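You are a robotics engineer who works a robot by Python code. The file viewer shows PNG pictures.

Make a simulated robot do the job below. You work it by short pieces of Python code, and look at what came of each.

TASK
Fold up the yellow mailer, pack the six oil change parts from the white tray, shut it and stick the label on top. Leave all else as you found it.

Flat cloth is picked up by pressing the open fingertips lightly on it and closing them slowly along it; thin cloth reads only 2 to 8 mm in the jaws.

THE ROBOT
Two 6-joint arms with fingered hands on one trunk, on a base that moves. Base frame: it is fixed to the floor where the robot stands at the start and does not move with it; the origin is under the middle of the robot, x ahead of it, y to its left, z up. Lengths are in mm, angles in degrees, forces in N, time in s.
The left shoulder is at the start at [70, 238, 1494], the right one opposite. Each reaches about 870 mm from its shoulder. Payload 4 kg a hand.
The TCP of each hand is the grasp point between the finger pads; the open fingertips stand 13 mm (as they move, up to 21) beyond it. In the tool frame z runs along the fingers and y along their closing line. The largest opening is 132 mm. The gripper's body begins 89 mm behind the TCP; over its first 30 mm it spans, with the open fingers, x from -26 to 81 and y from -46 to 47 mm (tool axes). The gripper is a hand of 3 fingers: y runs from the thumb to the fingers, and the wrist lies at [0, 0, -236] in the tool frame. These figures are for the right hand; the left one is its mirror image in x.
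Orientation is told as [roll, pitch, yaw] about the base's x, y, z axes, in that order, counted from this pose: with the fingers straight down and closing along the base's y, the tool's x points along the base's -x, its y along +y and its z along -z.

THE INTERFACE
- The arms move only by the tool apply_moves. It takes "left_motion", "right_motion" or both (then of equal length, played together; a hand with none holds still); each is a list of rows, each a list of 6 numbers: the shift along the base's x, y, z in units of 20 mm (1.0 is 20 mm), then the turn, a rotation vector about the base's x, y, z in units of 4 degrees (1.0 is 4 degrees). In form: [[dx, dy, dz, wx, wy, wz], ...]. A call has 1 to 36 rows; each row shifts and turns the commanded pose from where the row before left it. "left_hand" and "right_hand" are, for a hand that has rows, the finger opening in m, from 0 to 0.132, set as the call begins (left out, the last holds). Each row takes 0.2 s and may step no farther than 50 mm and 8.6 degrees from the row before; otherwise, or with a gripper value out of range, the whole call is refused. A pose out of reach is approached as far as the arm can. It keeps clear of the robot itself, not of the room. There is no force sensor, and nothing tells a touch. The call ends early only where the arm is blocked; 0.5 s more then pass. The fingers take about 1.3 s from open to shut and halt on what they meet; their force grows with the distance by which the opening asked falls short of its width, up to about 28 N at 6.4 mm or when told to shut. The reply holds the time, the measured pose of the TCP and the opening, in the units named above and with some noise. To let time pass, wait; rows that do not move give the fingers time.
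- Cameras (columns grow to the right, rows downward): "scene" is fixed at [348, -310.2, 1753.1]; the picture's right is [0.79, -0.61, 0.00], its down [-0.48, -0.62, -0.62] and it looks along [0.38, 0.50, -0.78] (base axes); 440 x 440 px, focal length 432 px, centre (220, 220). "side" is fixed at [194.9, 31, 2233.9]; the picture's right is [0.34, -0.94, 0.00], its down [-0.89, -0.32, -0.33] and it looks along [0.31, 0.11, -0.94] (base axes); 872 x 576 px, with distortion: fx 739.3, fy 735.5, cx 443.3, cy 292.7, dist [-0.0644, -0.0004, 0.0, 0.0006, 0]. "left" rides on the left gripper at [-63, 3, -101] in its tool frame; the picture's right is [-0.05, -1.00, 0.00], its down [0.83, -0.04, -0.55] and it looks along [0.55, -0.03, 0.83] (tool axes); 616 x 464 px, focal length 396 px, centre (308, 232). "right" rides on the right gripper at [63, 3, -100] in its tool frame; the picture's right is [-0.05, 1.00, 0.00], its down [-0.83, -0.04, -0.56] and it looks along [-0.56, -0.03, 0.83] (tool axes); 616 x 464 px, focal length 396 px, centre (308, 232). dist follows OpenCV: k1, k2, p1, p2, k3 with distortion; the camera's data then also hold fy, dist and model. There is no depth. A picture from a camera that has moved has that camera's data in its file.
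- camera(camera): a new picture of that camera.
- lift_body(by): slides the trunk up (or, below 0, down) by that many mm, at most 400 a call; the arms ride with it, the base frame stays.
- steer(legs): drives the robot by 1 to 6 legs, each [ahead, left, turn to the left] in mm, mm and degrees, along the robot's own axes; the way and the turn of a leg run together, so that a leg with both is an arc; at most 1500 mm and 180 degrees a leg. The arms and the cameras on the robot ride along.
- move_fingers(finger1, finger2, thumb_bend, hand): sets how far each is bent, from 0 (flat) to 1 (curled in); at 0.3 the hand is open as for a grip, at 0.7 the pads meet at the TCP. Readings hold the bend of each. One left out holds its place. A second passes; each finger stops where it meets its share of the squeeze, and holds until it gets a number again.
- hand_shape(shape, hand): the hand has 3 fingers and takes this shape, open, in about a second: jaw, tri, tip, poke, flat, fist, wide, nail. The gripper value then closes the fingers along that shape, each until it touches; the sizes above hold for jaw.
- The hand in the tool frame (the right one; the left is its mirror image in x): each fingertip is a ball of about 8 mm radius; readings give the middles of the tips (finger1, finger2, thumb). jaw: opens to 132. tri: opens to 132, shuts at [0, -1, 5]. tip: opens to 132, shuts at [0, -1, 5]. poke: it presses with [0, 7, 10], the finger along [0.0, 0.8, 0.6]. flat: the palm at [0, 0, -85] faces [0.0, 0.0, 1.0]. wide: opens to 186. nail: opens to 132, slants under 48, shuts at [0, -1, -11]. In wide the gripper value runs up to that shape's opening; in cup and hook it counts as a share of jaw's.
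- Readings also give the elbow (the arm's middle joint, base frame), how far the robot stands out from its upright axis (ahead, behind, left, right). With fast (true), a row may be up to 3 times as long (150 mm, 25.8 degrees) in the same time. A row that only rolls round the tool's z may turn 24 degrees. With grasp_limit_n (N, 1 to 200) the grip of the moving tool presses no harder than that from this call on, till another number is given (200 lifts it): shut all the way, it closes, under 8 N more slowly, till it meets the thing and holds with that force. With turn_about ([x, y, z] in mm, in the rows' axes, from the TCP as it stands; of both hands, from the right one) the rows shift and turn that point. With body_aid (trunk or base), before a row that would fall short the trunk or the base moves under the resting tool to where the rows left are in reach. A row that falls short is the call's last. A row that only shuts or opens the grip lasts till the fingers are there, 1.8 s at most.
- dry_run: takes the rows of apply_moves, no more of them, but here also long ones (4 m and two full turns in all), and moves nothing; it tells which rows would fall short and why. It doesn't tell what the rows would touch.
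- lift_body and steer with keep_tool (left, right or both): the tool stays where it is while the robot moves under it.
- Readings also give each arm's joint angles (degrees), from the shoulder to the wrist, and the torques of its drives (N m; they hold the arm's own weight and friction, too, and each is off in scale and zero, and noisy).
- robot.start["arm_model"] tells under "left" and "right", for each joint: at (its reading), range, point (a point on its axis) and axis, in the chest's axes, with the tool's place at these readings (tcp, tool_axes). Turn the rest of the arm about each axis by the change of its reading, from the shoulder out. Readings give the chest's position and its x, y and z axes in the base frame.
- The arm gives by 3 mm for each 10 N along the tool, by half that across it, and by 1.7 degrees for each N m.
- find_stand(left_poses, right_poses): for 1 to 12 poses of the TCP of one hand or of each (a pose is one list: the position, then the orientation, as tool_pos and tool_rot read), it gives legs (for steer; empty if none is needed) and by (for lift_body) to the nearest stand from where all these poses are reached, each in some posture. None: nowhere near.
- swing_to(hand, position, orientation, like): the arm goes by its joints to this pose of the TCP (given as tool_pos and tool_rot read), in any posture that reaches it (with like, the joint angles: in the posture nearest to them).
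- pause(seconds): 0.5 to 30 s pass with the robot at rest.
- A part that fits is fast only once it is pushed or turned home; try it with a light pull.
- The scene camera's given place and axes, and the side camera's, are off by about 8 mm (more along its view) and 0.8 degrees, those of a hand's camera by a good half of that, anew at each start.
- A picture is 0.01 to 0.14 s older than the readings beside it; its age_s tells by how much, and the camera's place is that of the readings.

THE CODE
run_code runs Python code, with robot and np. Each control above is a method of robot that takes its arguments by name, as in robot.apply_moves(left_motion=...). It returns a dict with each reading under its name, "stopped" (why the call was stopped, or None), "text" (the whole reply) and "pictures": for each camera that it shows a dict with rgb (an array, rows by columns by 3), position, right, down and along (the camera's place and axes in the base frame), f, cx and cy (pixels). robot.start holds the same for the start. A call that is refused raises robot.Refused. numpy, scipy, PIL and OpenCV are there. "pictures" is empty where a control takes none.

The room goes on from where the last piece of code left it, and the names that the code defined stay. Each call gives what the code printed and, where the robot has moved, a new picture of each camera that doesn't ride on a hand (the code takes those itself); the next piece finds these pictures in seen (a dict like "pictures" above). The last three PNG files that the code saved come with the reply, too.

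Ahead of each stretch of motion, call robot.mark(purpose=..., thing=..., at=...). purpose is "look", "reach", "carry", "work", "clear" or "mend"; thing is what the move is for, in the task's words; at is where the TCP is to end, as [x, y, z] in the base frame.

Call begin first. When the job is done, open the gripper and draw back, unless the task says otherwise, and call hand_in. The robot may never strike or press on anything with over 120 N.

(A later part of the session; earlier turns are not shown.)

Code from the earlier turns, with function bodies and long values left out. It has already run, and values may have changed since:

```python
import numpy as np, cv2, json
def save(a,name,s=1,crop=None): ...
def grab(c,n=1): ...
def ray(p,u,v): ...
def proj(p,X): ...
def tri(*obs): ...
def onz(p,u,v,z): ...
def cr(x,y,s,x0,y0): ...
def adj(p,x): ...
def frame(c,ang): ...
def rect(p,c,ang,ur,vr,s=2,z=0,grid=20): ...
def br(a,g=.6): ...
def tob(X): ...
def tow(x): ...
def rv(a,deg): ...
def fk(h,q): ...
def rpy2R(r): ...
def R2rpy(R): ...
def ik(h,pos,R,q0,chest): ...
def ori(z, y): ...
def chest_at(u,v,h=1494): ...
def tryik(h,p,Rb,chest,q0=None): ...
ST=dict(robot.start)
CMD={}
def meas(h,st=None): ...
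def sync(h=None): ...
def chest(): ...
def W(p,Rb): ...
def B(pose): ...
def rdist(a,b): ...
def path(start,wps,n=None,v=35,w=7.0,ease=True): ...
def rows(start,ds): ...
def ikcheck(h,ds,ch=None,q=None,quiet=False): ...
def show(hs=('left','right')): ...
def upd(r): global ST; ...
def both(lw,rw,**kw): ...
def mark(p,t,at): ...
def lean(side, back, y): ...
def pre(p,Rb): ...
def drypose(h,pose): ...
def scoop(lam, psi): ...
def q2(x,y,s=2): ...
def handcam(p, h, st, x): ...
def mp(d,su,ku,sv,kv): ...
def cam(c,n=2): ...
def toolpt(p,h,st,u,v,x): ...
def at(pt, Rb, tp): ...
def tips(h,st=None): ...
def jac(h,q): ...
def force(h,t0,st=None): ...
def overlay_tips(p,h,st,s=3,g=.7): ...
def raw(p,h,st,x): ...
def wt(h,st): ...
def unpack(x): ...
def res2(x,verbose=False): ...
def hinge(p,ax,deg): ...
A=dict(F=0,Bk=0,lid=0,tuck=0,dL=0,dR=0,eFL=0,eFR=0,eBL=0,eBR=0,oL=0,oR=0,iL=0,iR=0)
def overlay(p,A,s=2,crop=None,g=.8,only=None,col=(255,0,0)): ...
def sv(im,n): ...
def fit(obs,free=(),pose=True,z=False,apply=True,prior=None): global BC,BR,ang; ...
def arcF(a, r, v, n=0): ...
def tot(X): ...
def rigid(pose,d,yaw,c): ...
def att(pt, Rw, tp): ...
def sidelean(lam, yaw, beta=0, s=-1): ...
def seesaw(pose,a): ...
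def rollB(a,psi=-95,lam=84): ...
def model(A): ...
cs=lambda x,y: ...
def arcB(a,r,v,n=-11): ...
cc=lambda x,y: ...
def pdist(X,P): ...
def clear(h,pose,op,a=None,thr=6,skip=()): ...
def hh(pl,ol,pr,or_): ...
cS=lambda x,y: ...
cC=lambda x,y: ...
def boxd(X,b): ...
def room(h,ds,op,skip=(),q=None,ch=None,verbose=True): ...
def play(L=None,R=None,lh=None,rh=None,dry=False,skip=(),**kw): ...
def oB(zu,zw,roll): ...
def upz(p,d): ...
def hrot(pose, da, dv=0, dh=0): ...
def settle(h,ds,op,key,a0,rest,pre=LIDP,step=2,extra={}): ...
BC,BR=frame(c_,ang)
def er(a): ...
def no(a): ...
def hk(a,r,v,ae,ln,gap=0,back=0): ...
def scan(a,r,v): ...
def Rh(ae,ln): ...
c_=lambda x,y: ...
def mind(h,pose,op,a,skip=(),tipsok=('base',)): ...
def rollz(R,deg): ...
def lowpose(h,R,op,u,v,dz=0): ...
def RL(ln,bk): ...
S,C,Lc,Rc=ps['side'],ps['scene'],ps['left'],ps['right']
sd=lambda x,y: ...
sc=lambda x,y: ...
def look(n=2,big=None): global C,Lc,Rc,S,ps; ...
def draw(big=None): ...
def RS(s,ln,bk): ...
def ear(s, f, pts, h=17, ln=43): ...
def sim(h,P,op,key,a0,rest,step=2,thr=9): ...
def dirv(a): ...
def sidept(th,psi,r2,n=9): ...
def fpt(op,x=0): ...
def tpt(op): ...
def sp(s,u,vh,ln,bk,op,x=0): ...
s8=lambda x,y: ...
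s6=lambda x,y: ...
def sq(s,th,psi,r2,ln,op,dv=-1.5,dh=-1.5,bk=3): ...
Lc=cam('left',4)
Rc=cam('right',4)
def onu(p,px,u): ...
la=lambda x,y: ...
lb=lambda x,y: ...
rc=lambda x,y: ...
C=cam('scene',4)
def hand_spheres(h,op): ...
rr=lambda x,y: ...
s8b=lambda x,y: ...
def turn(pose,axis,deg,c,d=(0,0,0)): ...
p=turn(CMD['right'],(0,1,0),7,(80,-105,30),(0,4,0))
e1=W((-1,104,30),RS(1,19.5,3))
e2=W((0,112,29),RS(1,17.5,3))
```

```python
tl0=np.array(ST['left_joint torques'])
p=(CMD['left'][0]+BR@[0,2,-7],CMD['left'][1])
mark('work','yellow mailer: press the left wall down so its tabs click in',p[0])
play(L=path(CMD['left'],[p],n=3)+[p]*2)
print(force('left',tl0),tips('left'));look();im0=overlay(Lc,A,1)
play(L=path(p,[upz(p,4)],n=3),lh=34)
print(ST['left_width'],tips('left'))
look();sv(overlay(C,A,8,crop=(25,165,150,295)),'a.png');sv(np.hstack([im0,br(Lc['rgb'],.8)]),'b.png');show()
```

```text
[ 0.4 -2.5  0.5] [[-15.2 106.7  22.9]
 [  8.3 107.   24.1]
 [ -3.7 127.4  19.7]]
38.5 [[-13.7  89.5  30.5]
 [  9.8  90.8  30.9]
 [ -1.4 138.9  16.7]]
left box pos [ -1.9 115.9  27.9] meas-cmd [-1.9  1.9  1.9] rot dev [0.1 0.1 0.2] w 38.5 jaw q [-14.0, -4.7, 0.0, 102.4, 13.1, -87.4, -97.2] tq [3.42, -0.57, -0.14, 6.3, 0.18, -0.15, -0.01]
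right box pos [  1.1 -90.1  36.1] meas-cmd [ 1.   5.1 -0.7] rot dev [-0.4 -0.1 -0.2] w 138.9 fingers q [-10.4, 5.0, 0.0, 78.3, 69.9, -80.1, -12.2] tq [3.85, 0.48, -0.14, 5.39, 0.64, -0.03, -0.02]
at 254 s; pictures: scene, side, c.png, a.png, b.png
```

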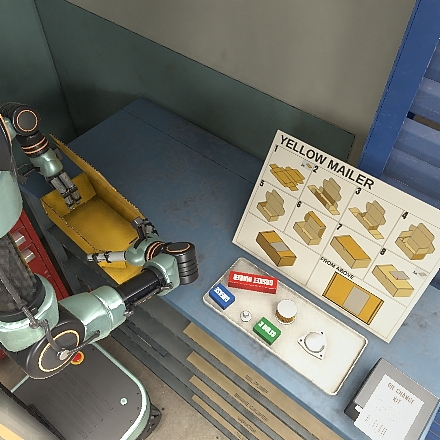

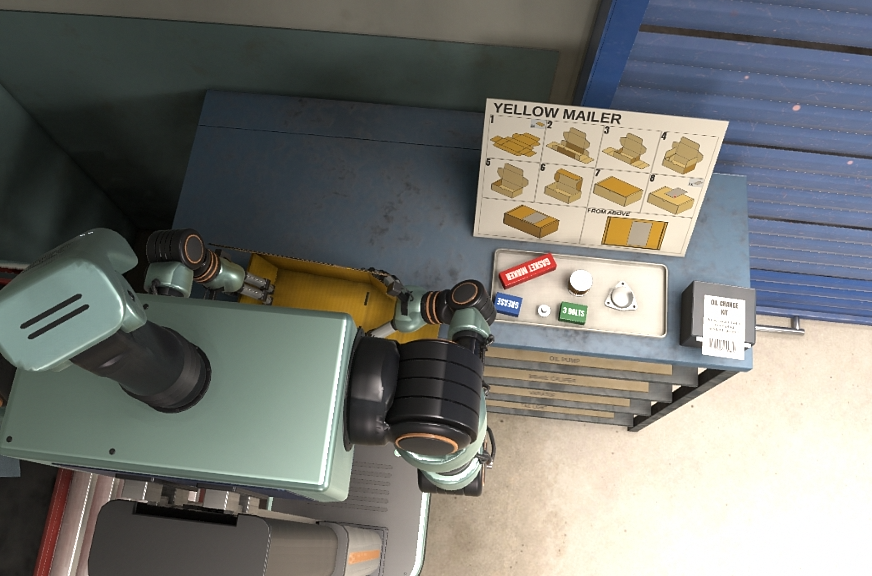

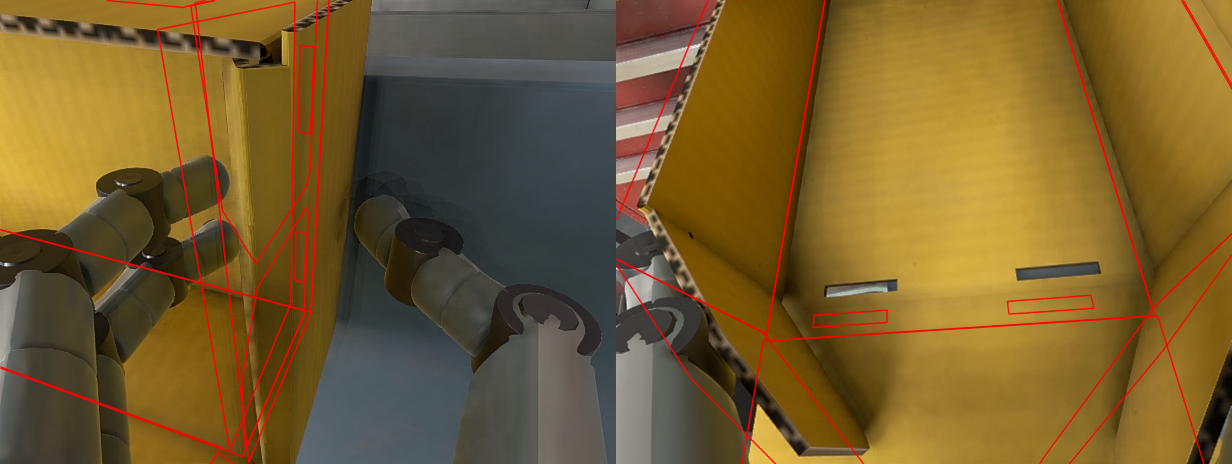

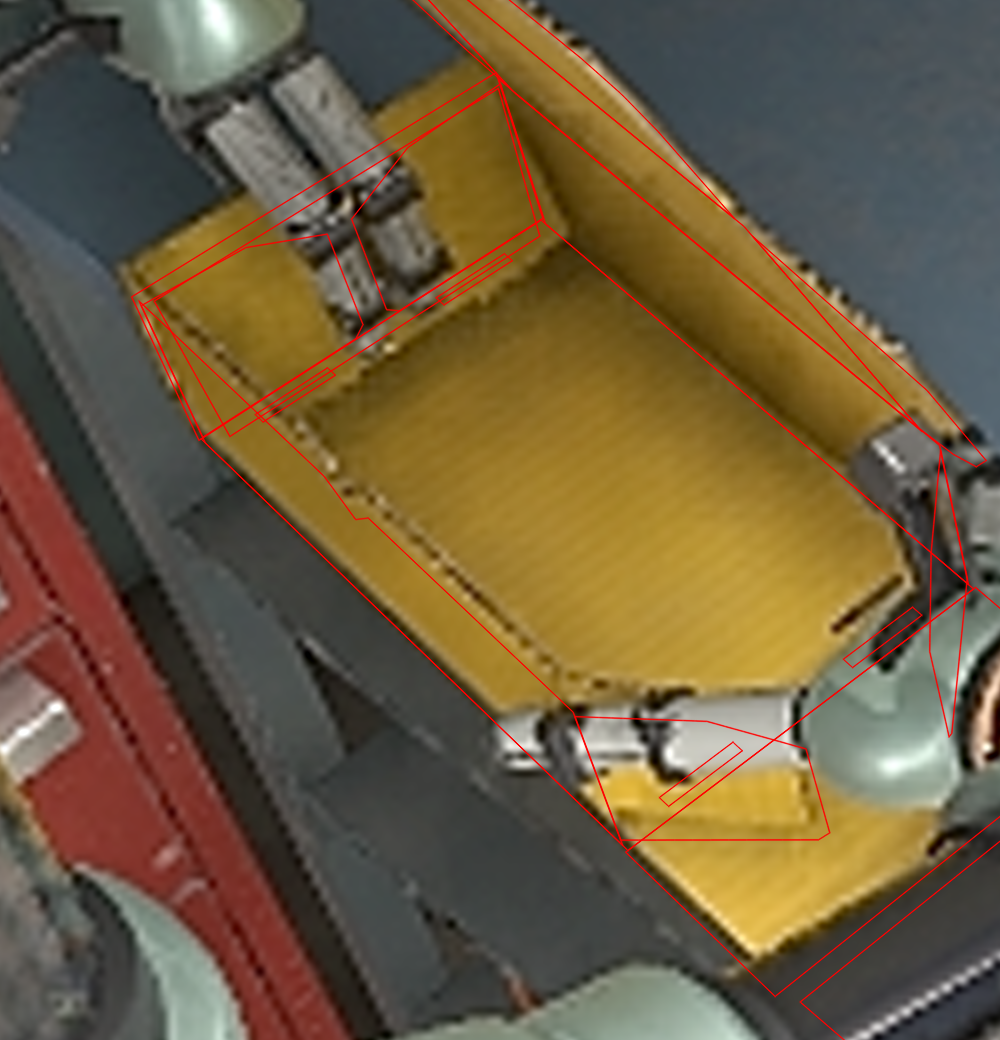

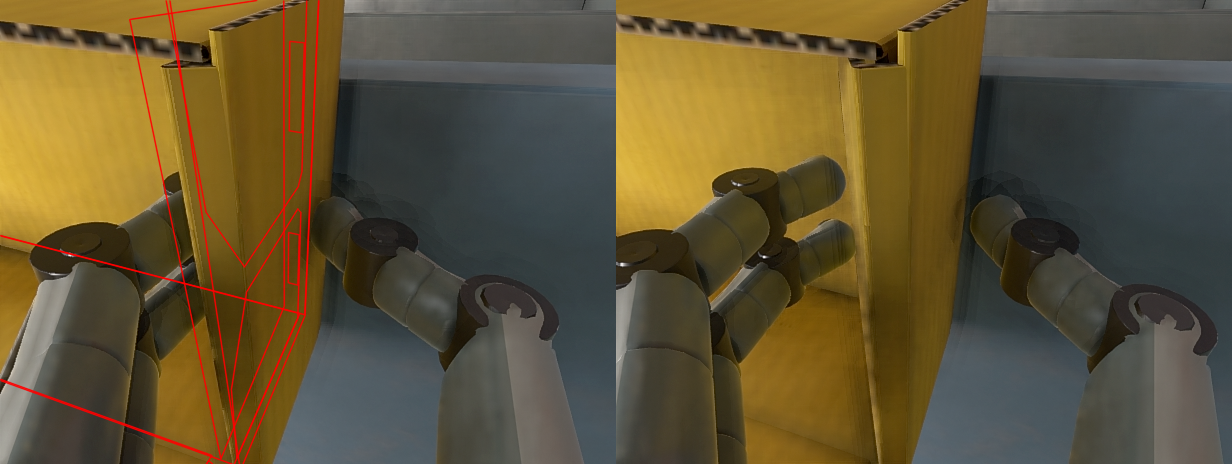

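```python
save(br(C['rgb'],.8),'a.png',6,(25,160,200,320));save(br(Lc['rgb'],.8),'b.png',2);save(br(Rc['rgb'],.8),'c.png',2)
```

```text
at 254 s; pictures: a.png, b.png, c.png
```

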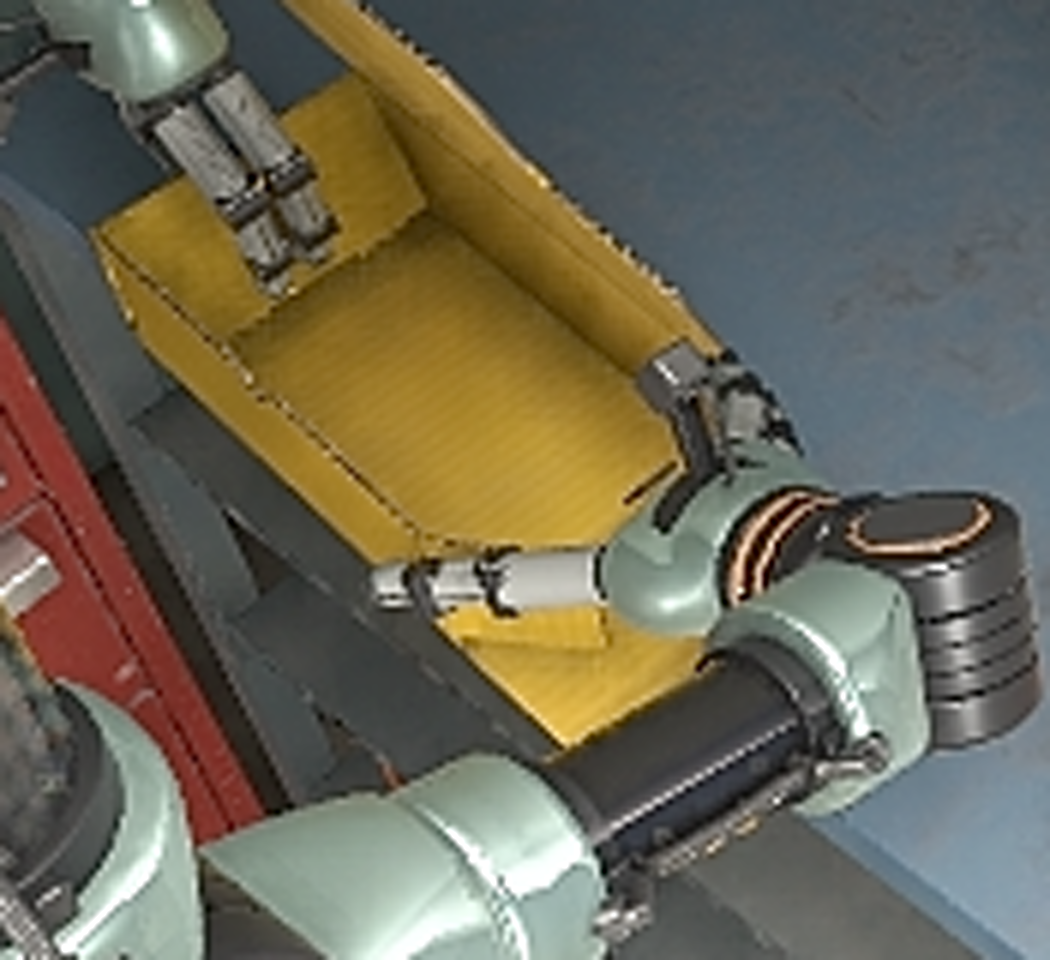

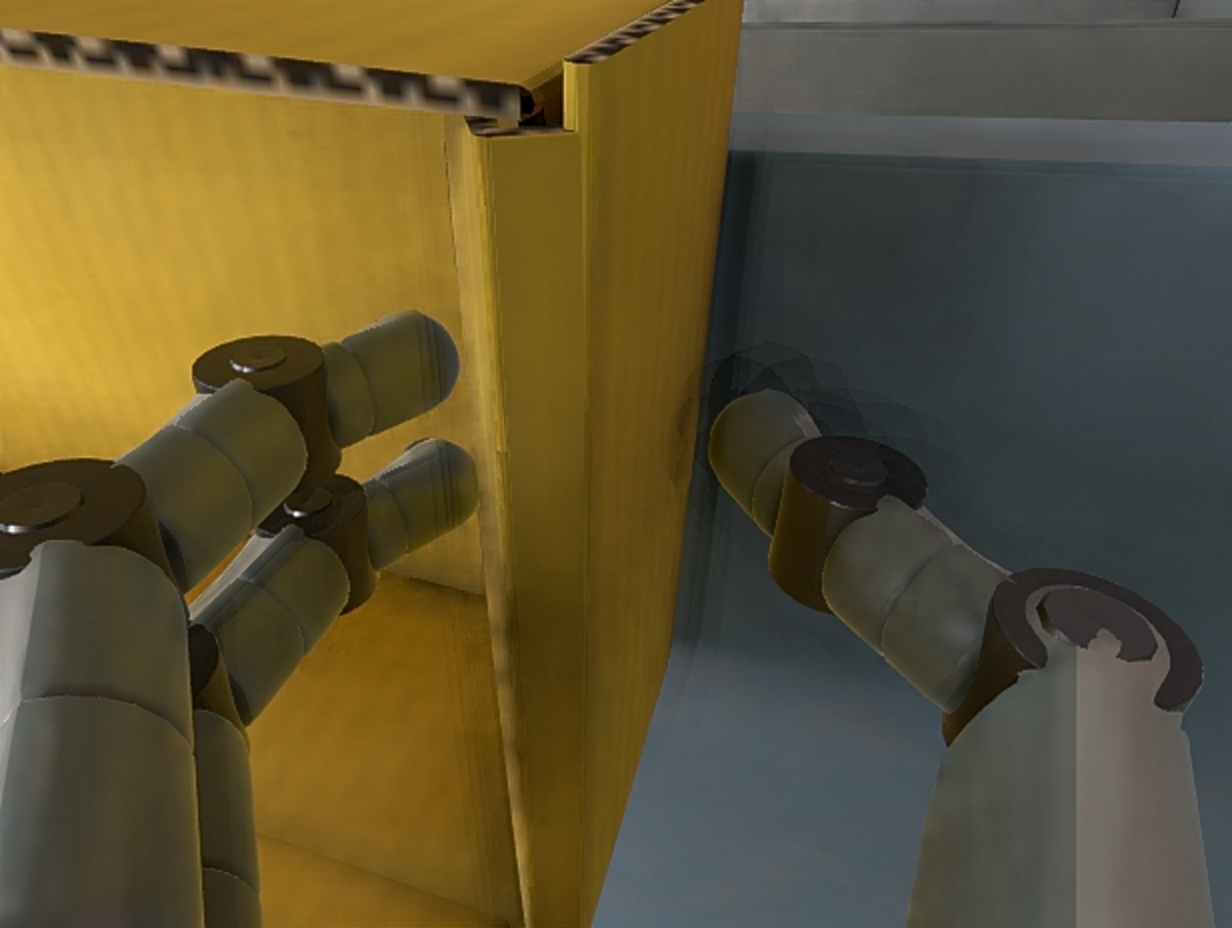

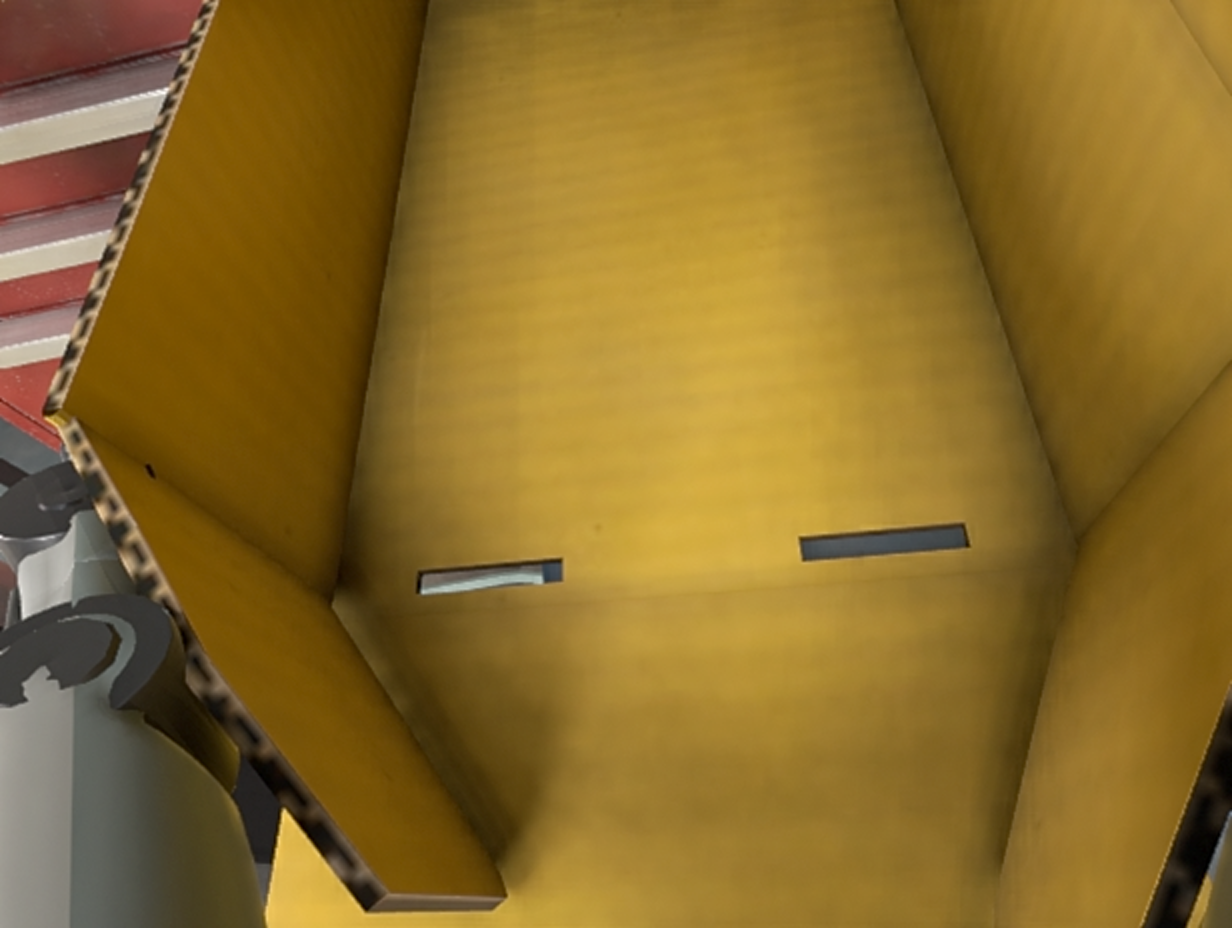

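```python
A.update(F=91,Bk=90,oL=90,iL=160,eFR=45)
fit([(Rc,'base',(-48.9,-104.5),q2(419,571)),(Rc,'base',(-21.3,-109),q2(562,580)),(Rc,'base',(21.3,-104.5),q2(798,536)),(Rc,'base',(48.9,-109),q2(971,547)),
(Rc,'eFR',(-117.7,-172.4),q2(389,895)),(Rc,'eFR',(-73.5,-172.4),q2(505,897)),(Rc,'F',(-136.2,-110.3,-1),q2(55,412)),
(C,'F',(-136.2,-110.3,-1),s6(426,535)),(C,'iL',(60.6,256.3,-2),s6(428,203)),(C,'oL',(-67.5,182.9,-2),s6(91,232)),(C,'iL',(63.7,189.5,-2),s6(352,74)),(C,'base',(21.3,-106.7),s6(625,503)),
(Lc,'oL',(-63.7,182.9,-2),q2(580,131)),(Lc,'oL',(-67.5,182.9,-1),q2(578,63)),(Lc,'F',(-136.2,110.3,-1),q2(528,102)),(C,'oR',(-67.5,-182.9),s6(566,748)),(C,'base',(-66.7,112.8,-2),s6(138,341))],free=('F','oL','iL','eFR','dz','pitch','roll'))
print(tot(BC),tips('right'),tips('left'));draw();sv(overlay(C,A,8,crop=(25,165,150,295)),'a.png')
```

```text
base (-48.9, -104.5) [ 2.8 -0. ]; base (-21.3, -109) [1.6 0.5]; base (21.3, -104.5) [0.3 0.4]; base (48.9, -109) [-1.8 -0.5]; eFR (-117.7, -172.4) [-0.2 -0.7]; eFR (-73.5, -172.4) [-0.4  0.1]; F (-136.2, -110.3, -1) [-0.3 -0.3]; F (-136.2, -110.3, -1) [-0.6  0.5]; iL (60.6, 256.3, -2) [-0.   0.6]; oL (-67.5, 182.9, -2) [-0.8  0.2]; iL (63.7, 189.5, -2) [1.7 0.3]; base (21.3, -106.7) [0.  0.2]; oL (-63.7, 182.9, -2) [ 3.9 -2.3]; oL (-67.5, 182.9, -1) [-1.7  0.8]; F (-136.2, 110.3, -1) [-0.4  0.3]; oR (-67.5, -182.9) [0.9 0.6]; base (-66.7, 112.8, -2) [1.2 0.6]; 
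shift [ 4.  11.5  0.1  0. ] {'F': 92.5, 'oL': 89.8, 'iL': 154.9, 'eFR': 37.3, 'dz': 0.2, 'pitch': 0.8, 'roll': -0.2}
[-135.3   21.1    0. ] [[  74.8  -93.4   36. ]
 [  81.8 -110.4   16.4]
 [ -79.2  -99.2   43.1]] [[-17.4  78.1  30.5]
 [  6.1  79.3  30.9]
 [ -5.  127.4  16.7]]
at 254 s; pictures: b.png, c.png, a.png
```

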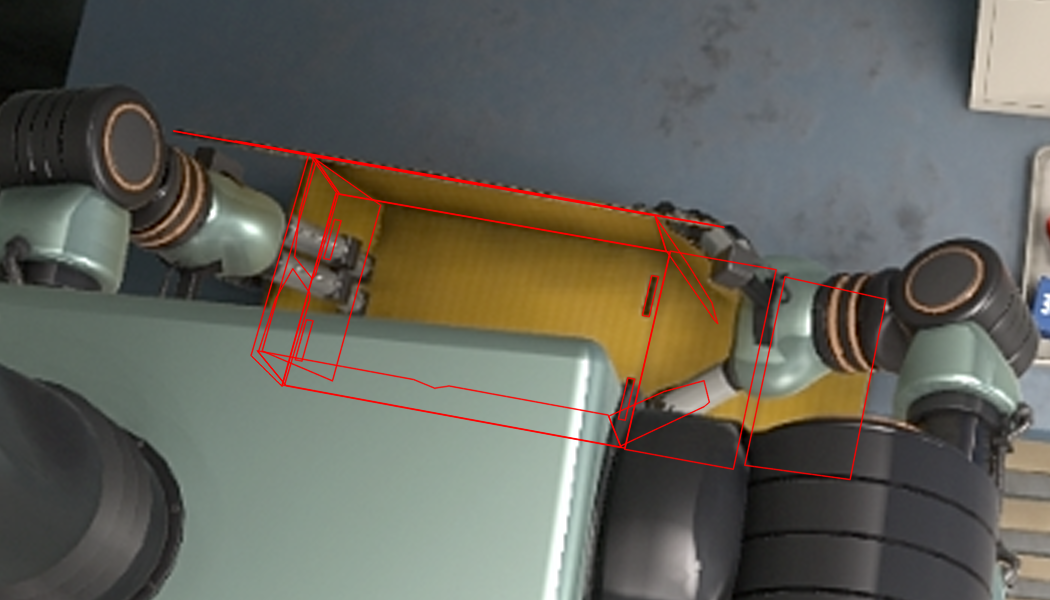

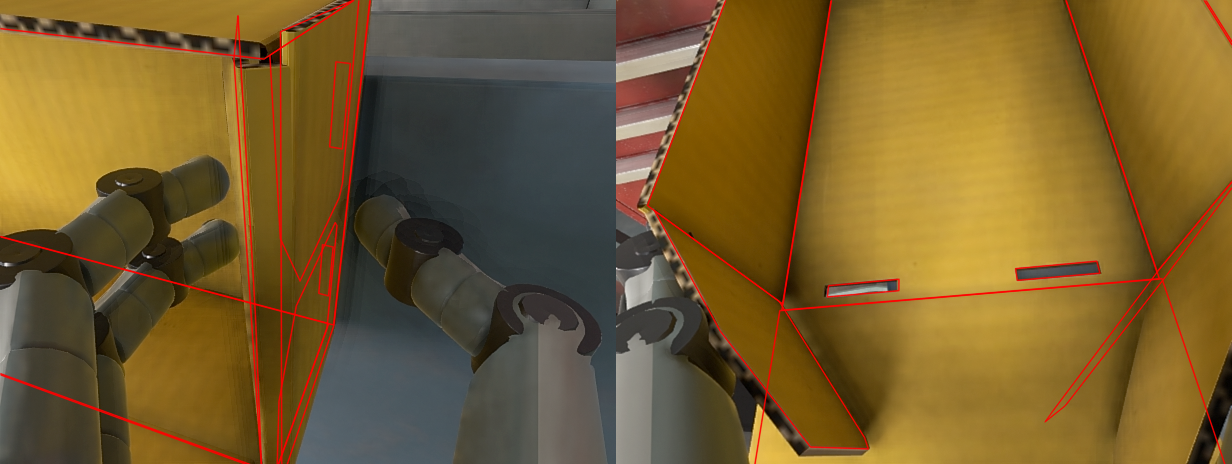

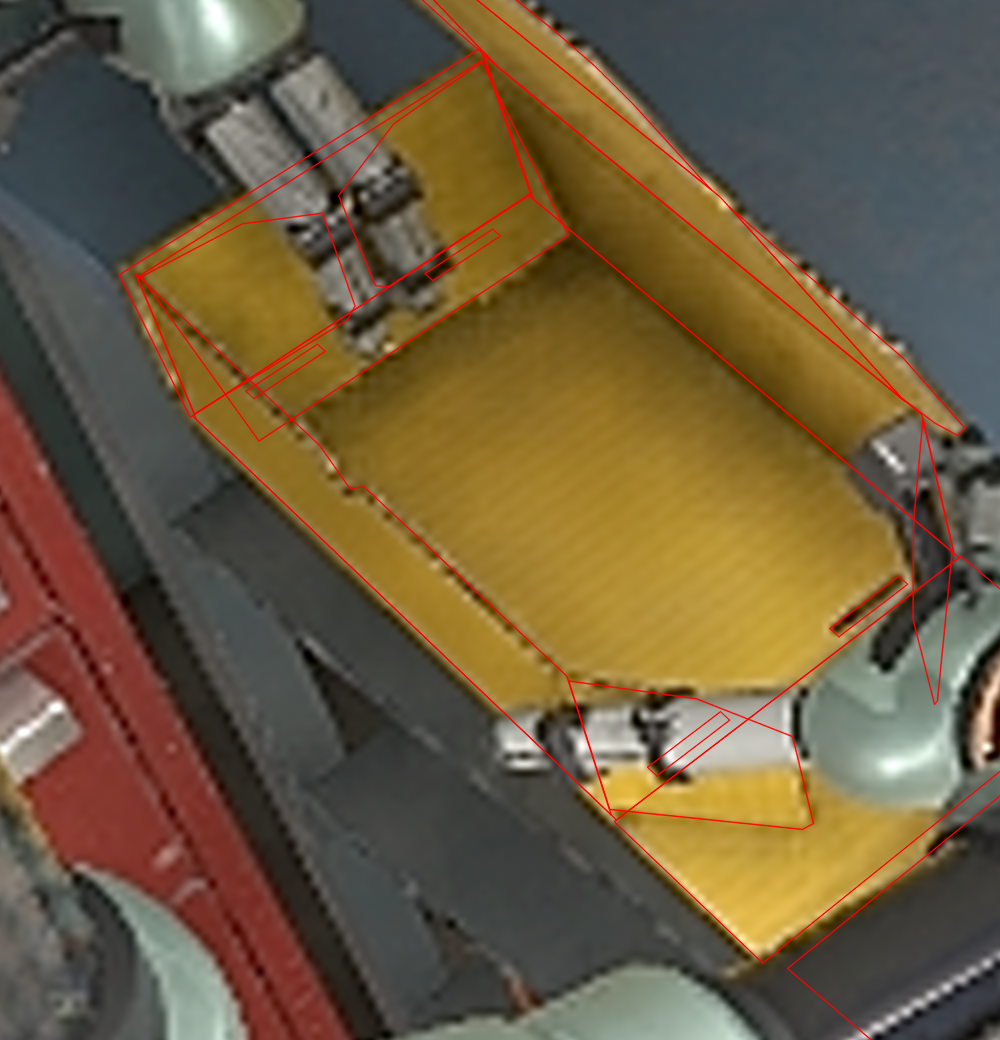

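```python
A.update(dz=0,pitch=0,roll=0)
e0=W((0,106,44),RS(1,17,3));e1=W((0,109,33),RS(1,16,3));e2=W((0,109,24),RS(1,16,3))
ikcheck('left',[e0,e1,e2])
rp=(CMD['right'][0]+BR@[0,0,0],CMD['right'][1])
mark('mend','yellow mailer: pinch the left inner wall again and press it down',e2[0])
play(L=path(CMD['left'],[e0],n=3))
tl0=np.array(ST['left_joint torques'])
play(L=path(e0,[e1],n=3,ease=False)+[e1],lh=0)
print(ST['left_width'],force('left',tl0),tips('left'))
play(L=path(e1,[e2],n=4))
print(ST['left_width'],force('left',tl0),tips('left'),ST['left_fingertips'])
A.update(oL=90,iL=180);look(big='left');sv(overlay(C,A,8,crop=(25,165,150,295)),'a.png');show()
```

```text
left rows 3 ik err 0.0 margin 4 maxstep 3 end q [-12.  -5.   0. 100.  12. -87. -97.] []
17.2 [ 0.9  4.8 -0.4] [[-16.3 103.9  34.5]
 [  8.4 102.8  35. ]
 [ -3.2 124.1  30.1]]
16.6 [-3.6  7.1 21.3] [[-14.8 102.6  31.7]
 [  9.5 103.4  32.2]
 [ -2.4 122.   28.9]] [[-11.9, 10.6, 2.5], [12.4, 9.6, 3.1], [0.4, -9.0, 0.6]]
left box pos [ -2.9 113.5  31.9] meas-cmd [-2.9  4.5  7.9] rot dev [ 0.3 -0.2  0. ] w 16.6 jaw q [-13.3, -4.1, 0.0, 102.8, 12.0, -88.0, -96.7] tq [-0.53, -2.69, -0.13, -0.19, 0.46, 0.36, -0.01]
right box pos [  -4.8 -105.6   36.3] meas-cmd [-0.7  1.  -0.5] rot dev [-0.5 -0.2 -0.4] w 136.5 fingers q [-10.3, 5.3, 0.0, 78.2, 70.0, -80.2, -12.2] tq [4.07, -1.6, -0.1, 4.85, 1.01, -0.31, -0.07]
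at 257 s; pictures: scene, side, b.png, c.png, a.png
```

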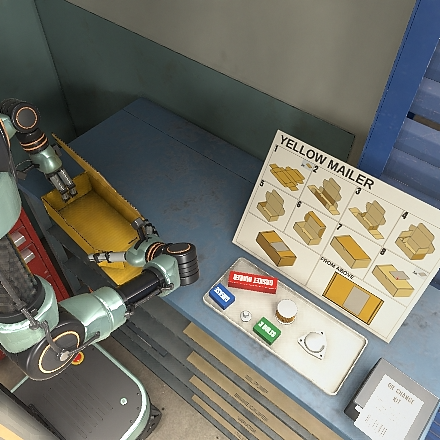

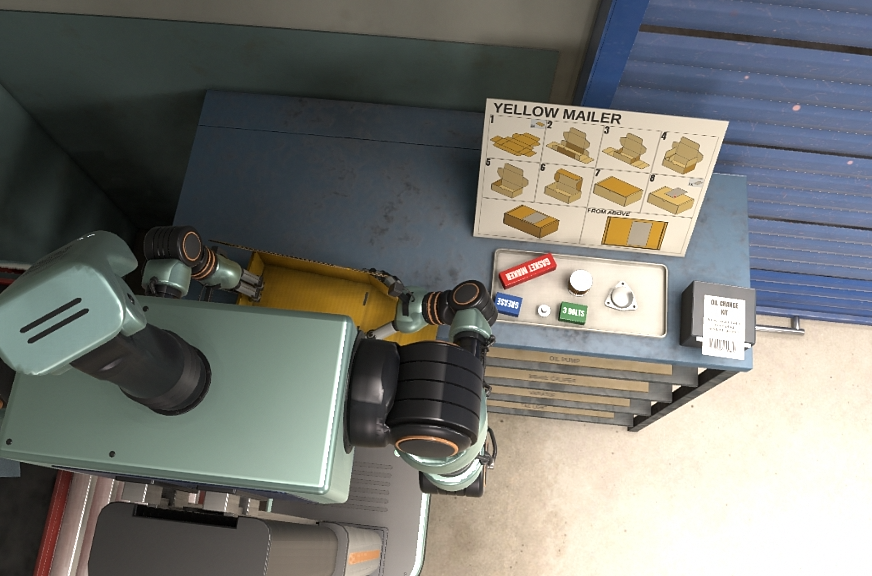

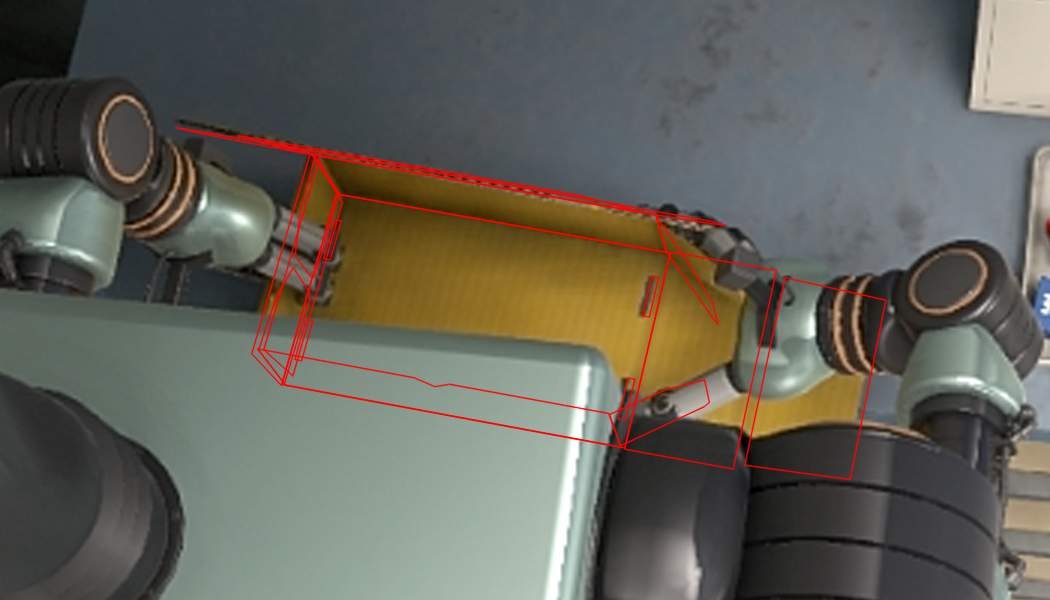

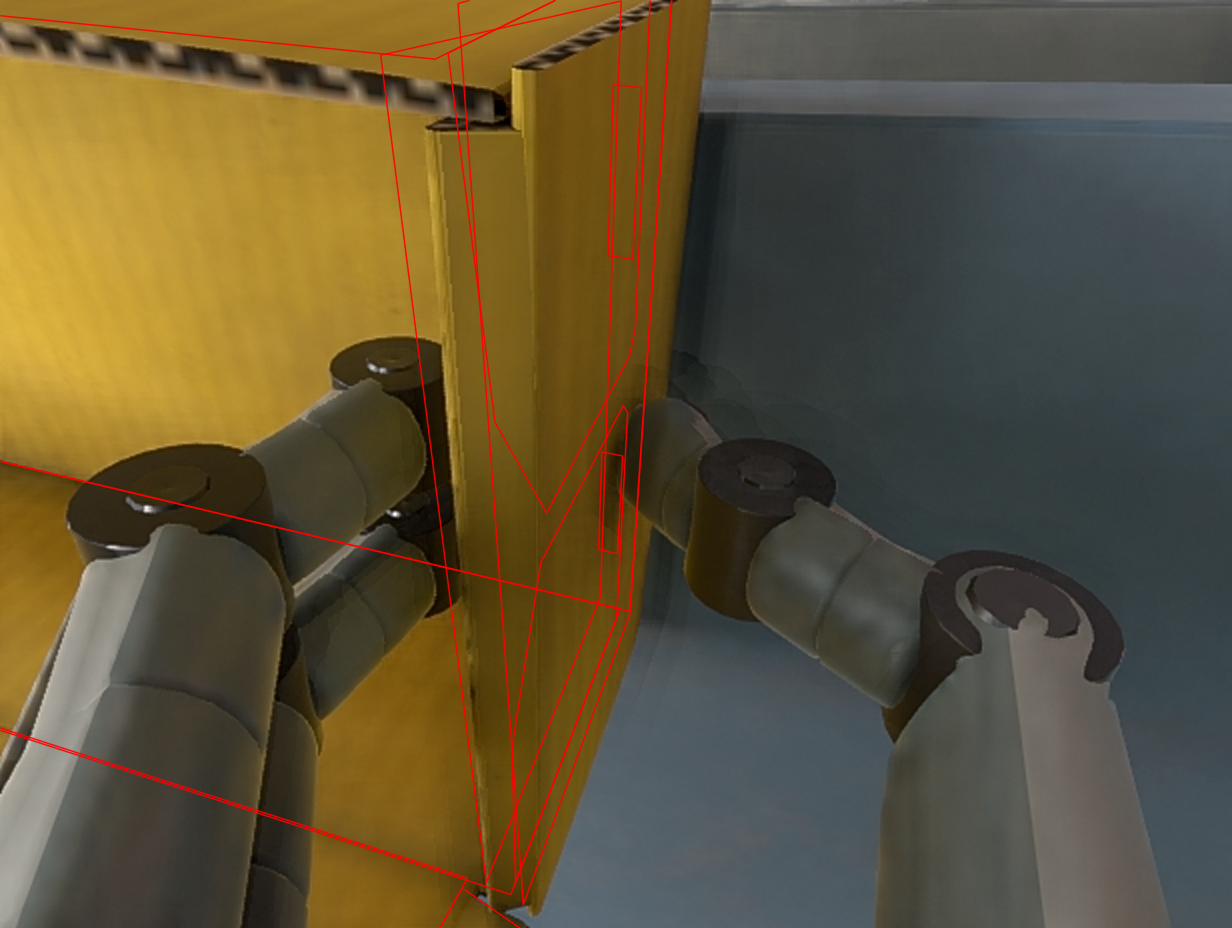

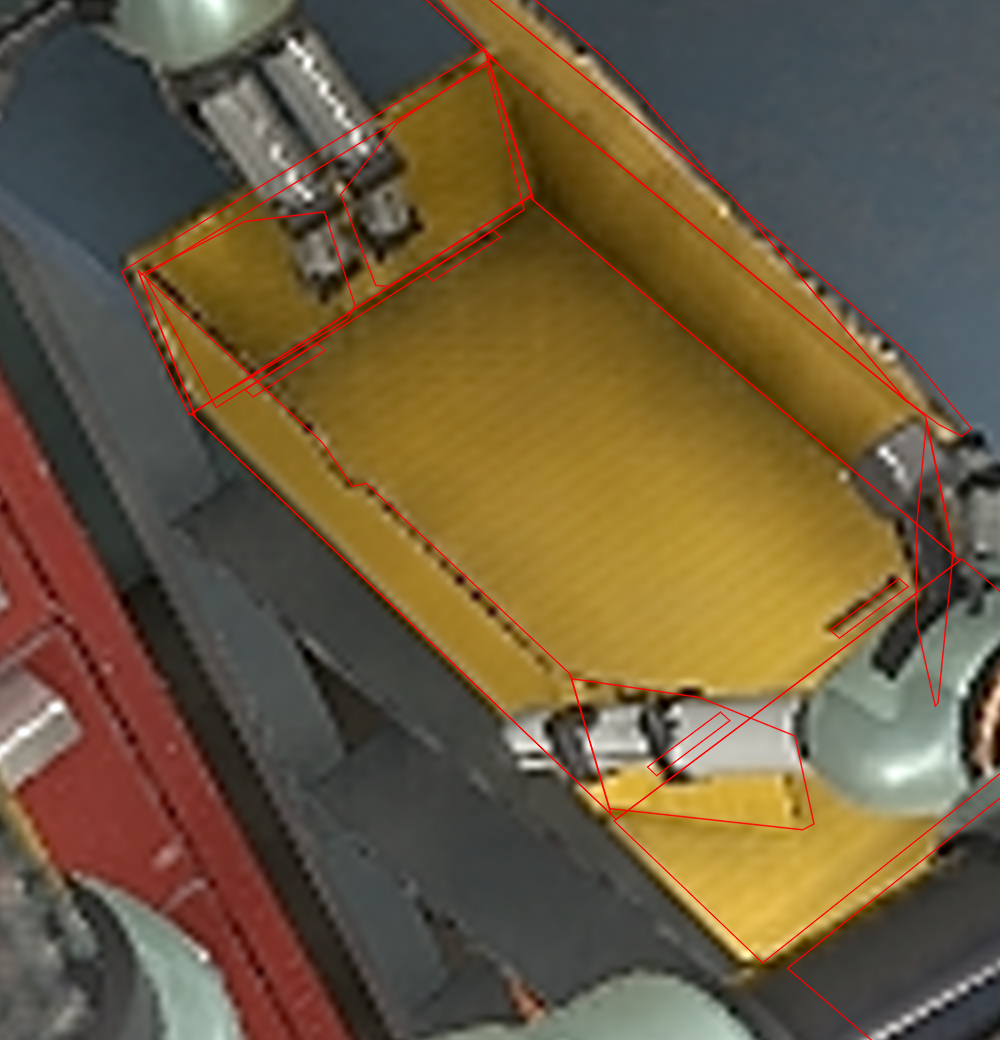

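```python
e3=W((0,110,20),RS(1,16,3))
play(L=path(CMD['left'],[e3],n=3))
print(ST['left_width'],force('left',tl0),tips('left'))
C=cam('scene',4);im0=cv2.resize(br(C['rgb'],.7)[165:235,35:115],None,fx=7,fy=7,interpolation=cv2.INTER_CUBIC)
e4=W((0,110,31),RS(1,16,3))
play(L=path(CMD['left'],[e4],n=2)+[e4]*2,lh=30)
print(ST['left_width'],tips('left'))
look(4,big='left');im1=cv2.resize(br(C['rgb'],.7)[165:235,35:115],None,fx=7,fy=7,interpolation=cv2.INTER_CUBIC)
sv(np.hstack([im0,im1]),'a.png');show()
```

```text
16.8 [-4.5  7.5 25.1] [[-13.6 104.4  29.7]
 [ 10.7 103.8  30.4]
 [ -1.7 124.   28.2]]
35.8 [[-15.5  86.3  34.1]
 [  8.9  86.8  35.8]
 [ -2.4 138.2  20.6]]
left box pos [ -3.3 112.8  32.5] meas-cmd [-3.3  2.8  1.5] rot dev [-0.   0.2  0.1] w 35.8 jaw q [-13.4, -4.4, 0.0, 103.0, 11.9, -88.4, -96.6] tq [3.24, -0.39, -0.14, 5.93, 0.18, -0.04, -0.02]
right box pos [  -3.  -104.3   37.2] meas-cmd [1.1 2.3 0.4] rot dev [-0.3 -0.1 -0.2] w 136.6 fingers q [-10.4, 5.0, 0.0, 78.4, 69.9, -80.2, -12.1] tq [3.89, 0.62, -0.3, 5.14, 0.68, -0.03, -0.06]
at 259 s; pictures: scene, side, b.png, c.png, a.png
```

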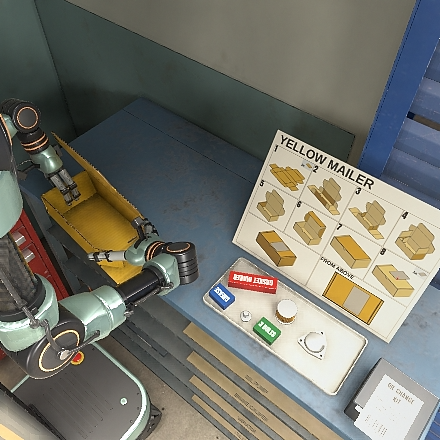

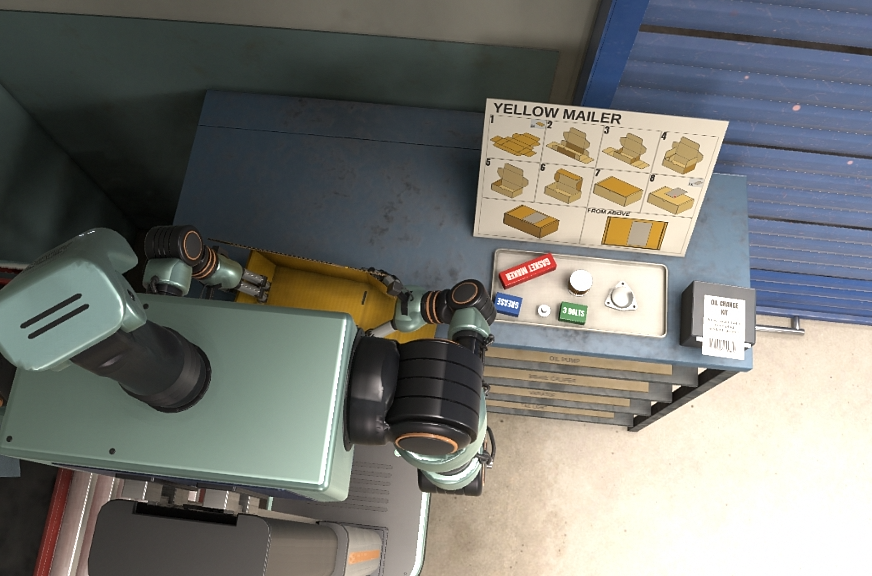

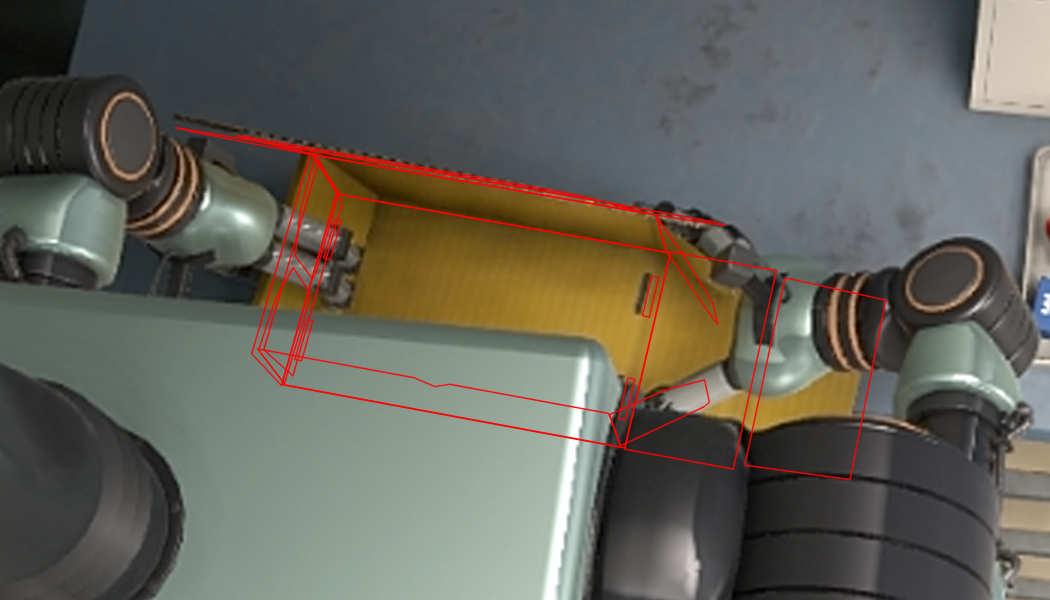

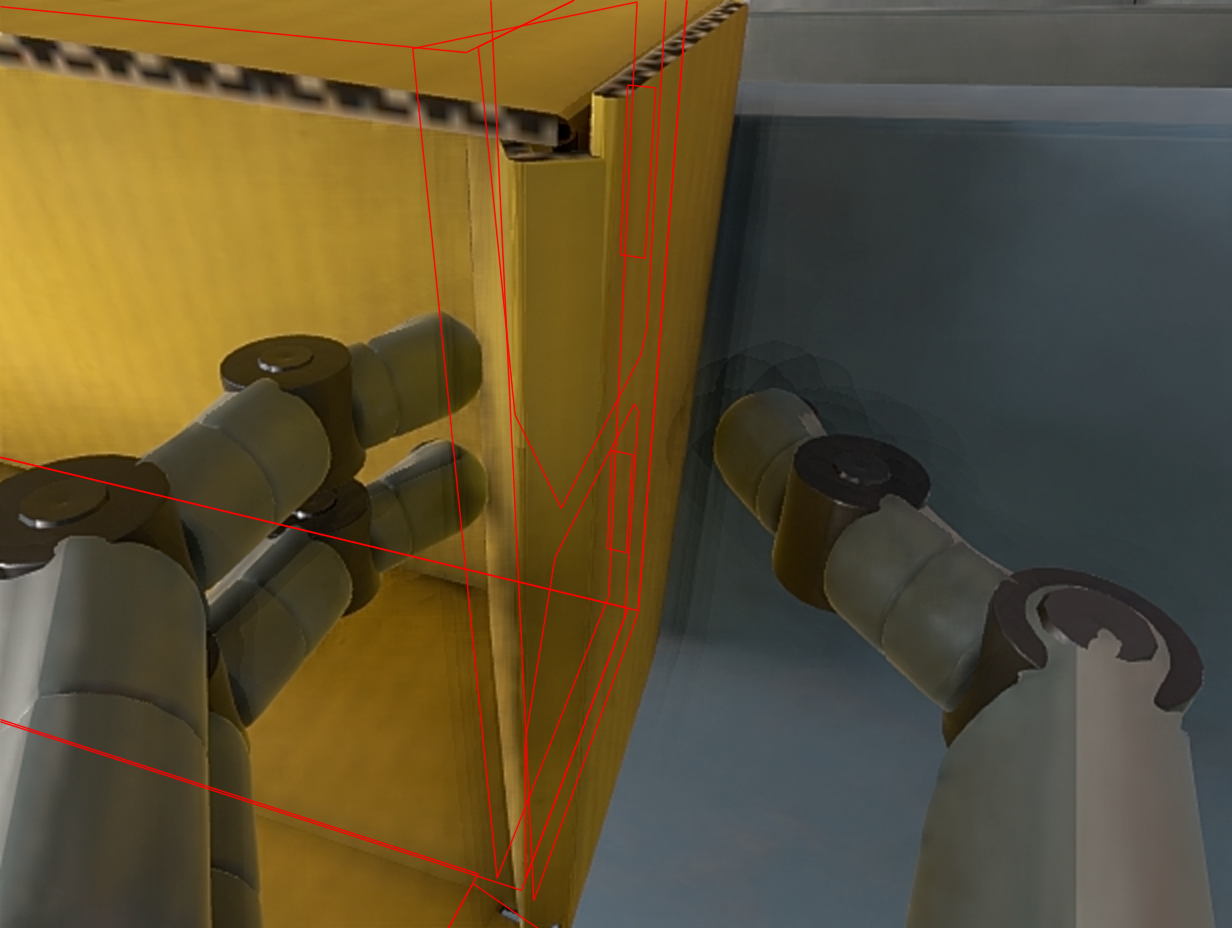

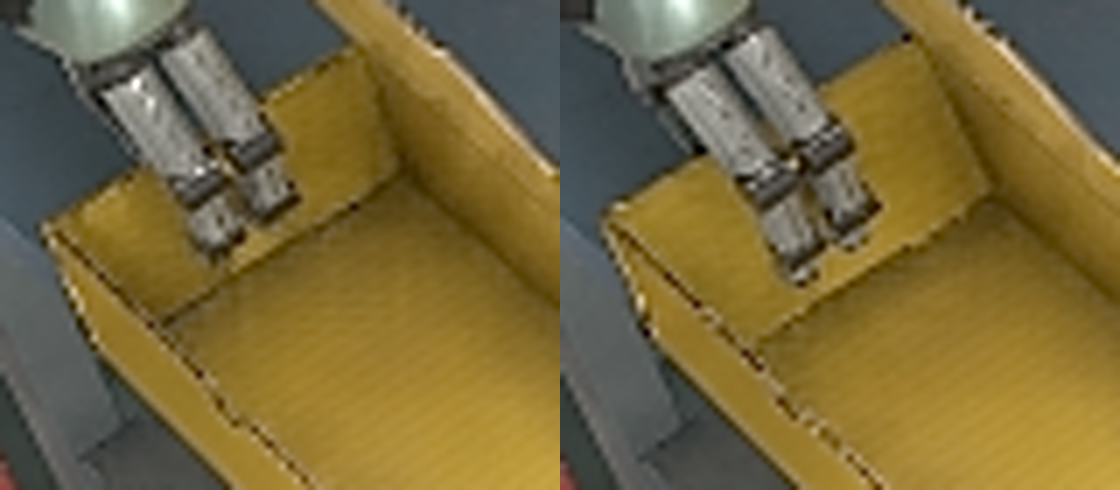

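```python
u1=W((0,108,65),RS(1,17,6));u2=W((0,108,108),RS(1,17,10))
mark('mend','yellow mailer: lift off to curl one finger for pressing the ridge',u2[0])
play(L=path(CMD['left'],[u1,u2],v=20),lh=70)
r=upd(robot.move_fingers(finger2=1.0,hand='left'))
print(ST['left_fingertips'],ST['left_bend'])
A.update(oL=80,iL=115);look(3);sv(br(cv2.resize(Lc['rgb'],None,fx=2,fy=2,interpolation=cv2.INTER_CUBIC),.8),'c.png');sv(overlay(C,A,8,crop=(15,140,140,270)),'a.png');show()
```

```text
[[-12.4, 43.0, 4.8], [11.7, -13.3, -15.9], [0.0, -43.9, 2.8]] [0.49, 0.84, 0.49]
left box pos [ -2.3 109.  111.1] meas-cmd [-2.3  1.   3.1] rot dev [0.1 0.  0.3] w 73.0 fingers q [-18.4, -5.8, 0.0, 120.5, 12.3, -94.1, -96.8] tq [2.29, -1.09, -0.12, 6.4, 0.25, 0.01, -0.01]
right box pos [  -3.3 -104.6   37. ] meas-cmd [0.8 2.1 0.2] rot dev [-0.3 -0.1 -0.3] w 136.5 fingers q [-10.5, 5.0, 0.0, 78.4, 69.9, -80.1, -12.1] tq [4.16, 0.67, -0.3, 5.03, 0.65, -0.14, -0.05]
at 262 s; pictures: scene, side, b.png, c.png, a.png
```

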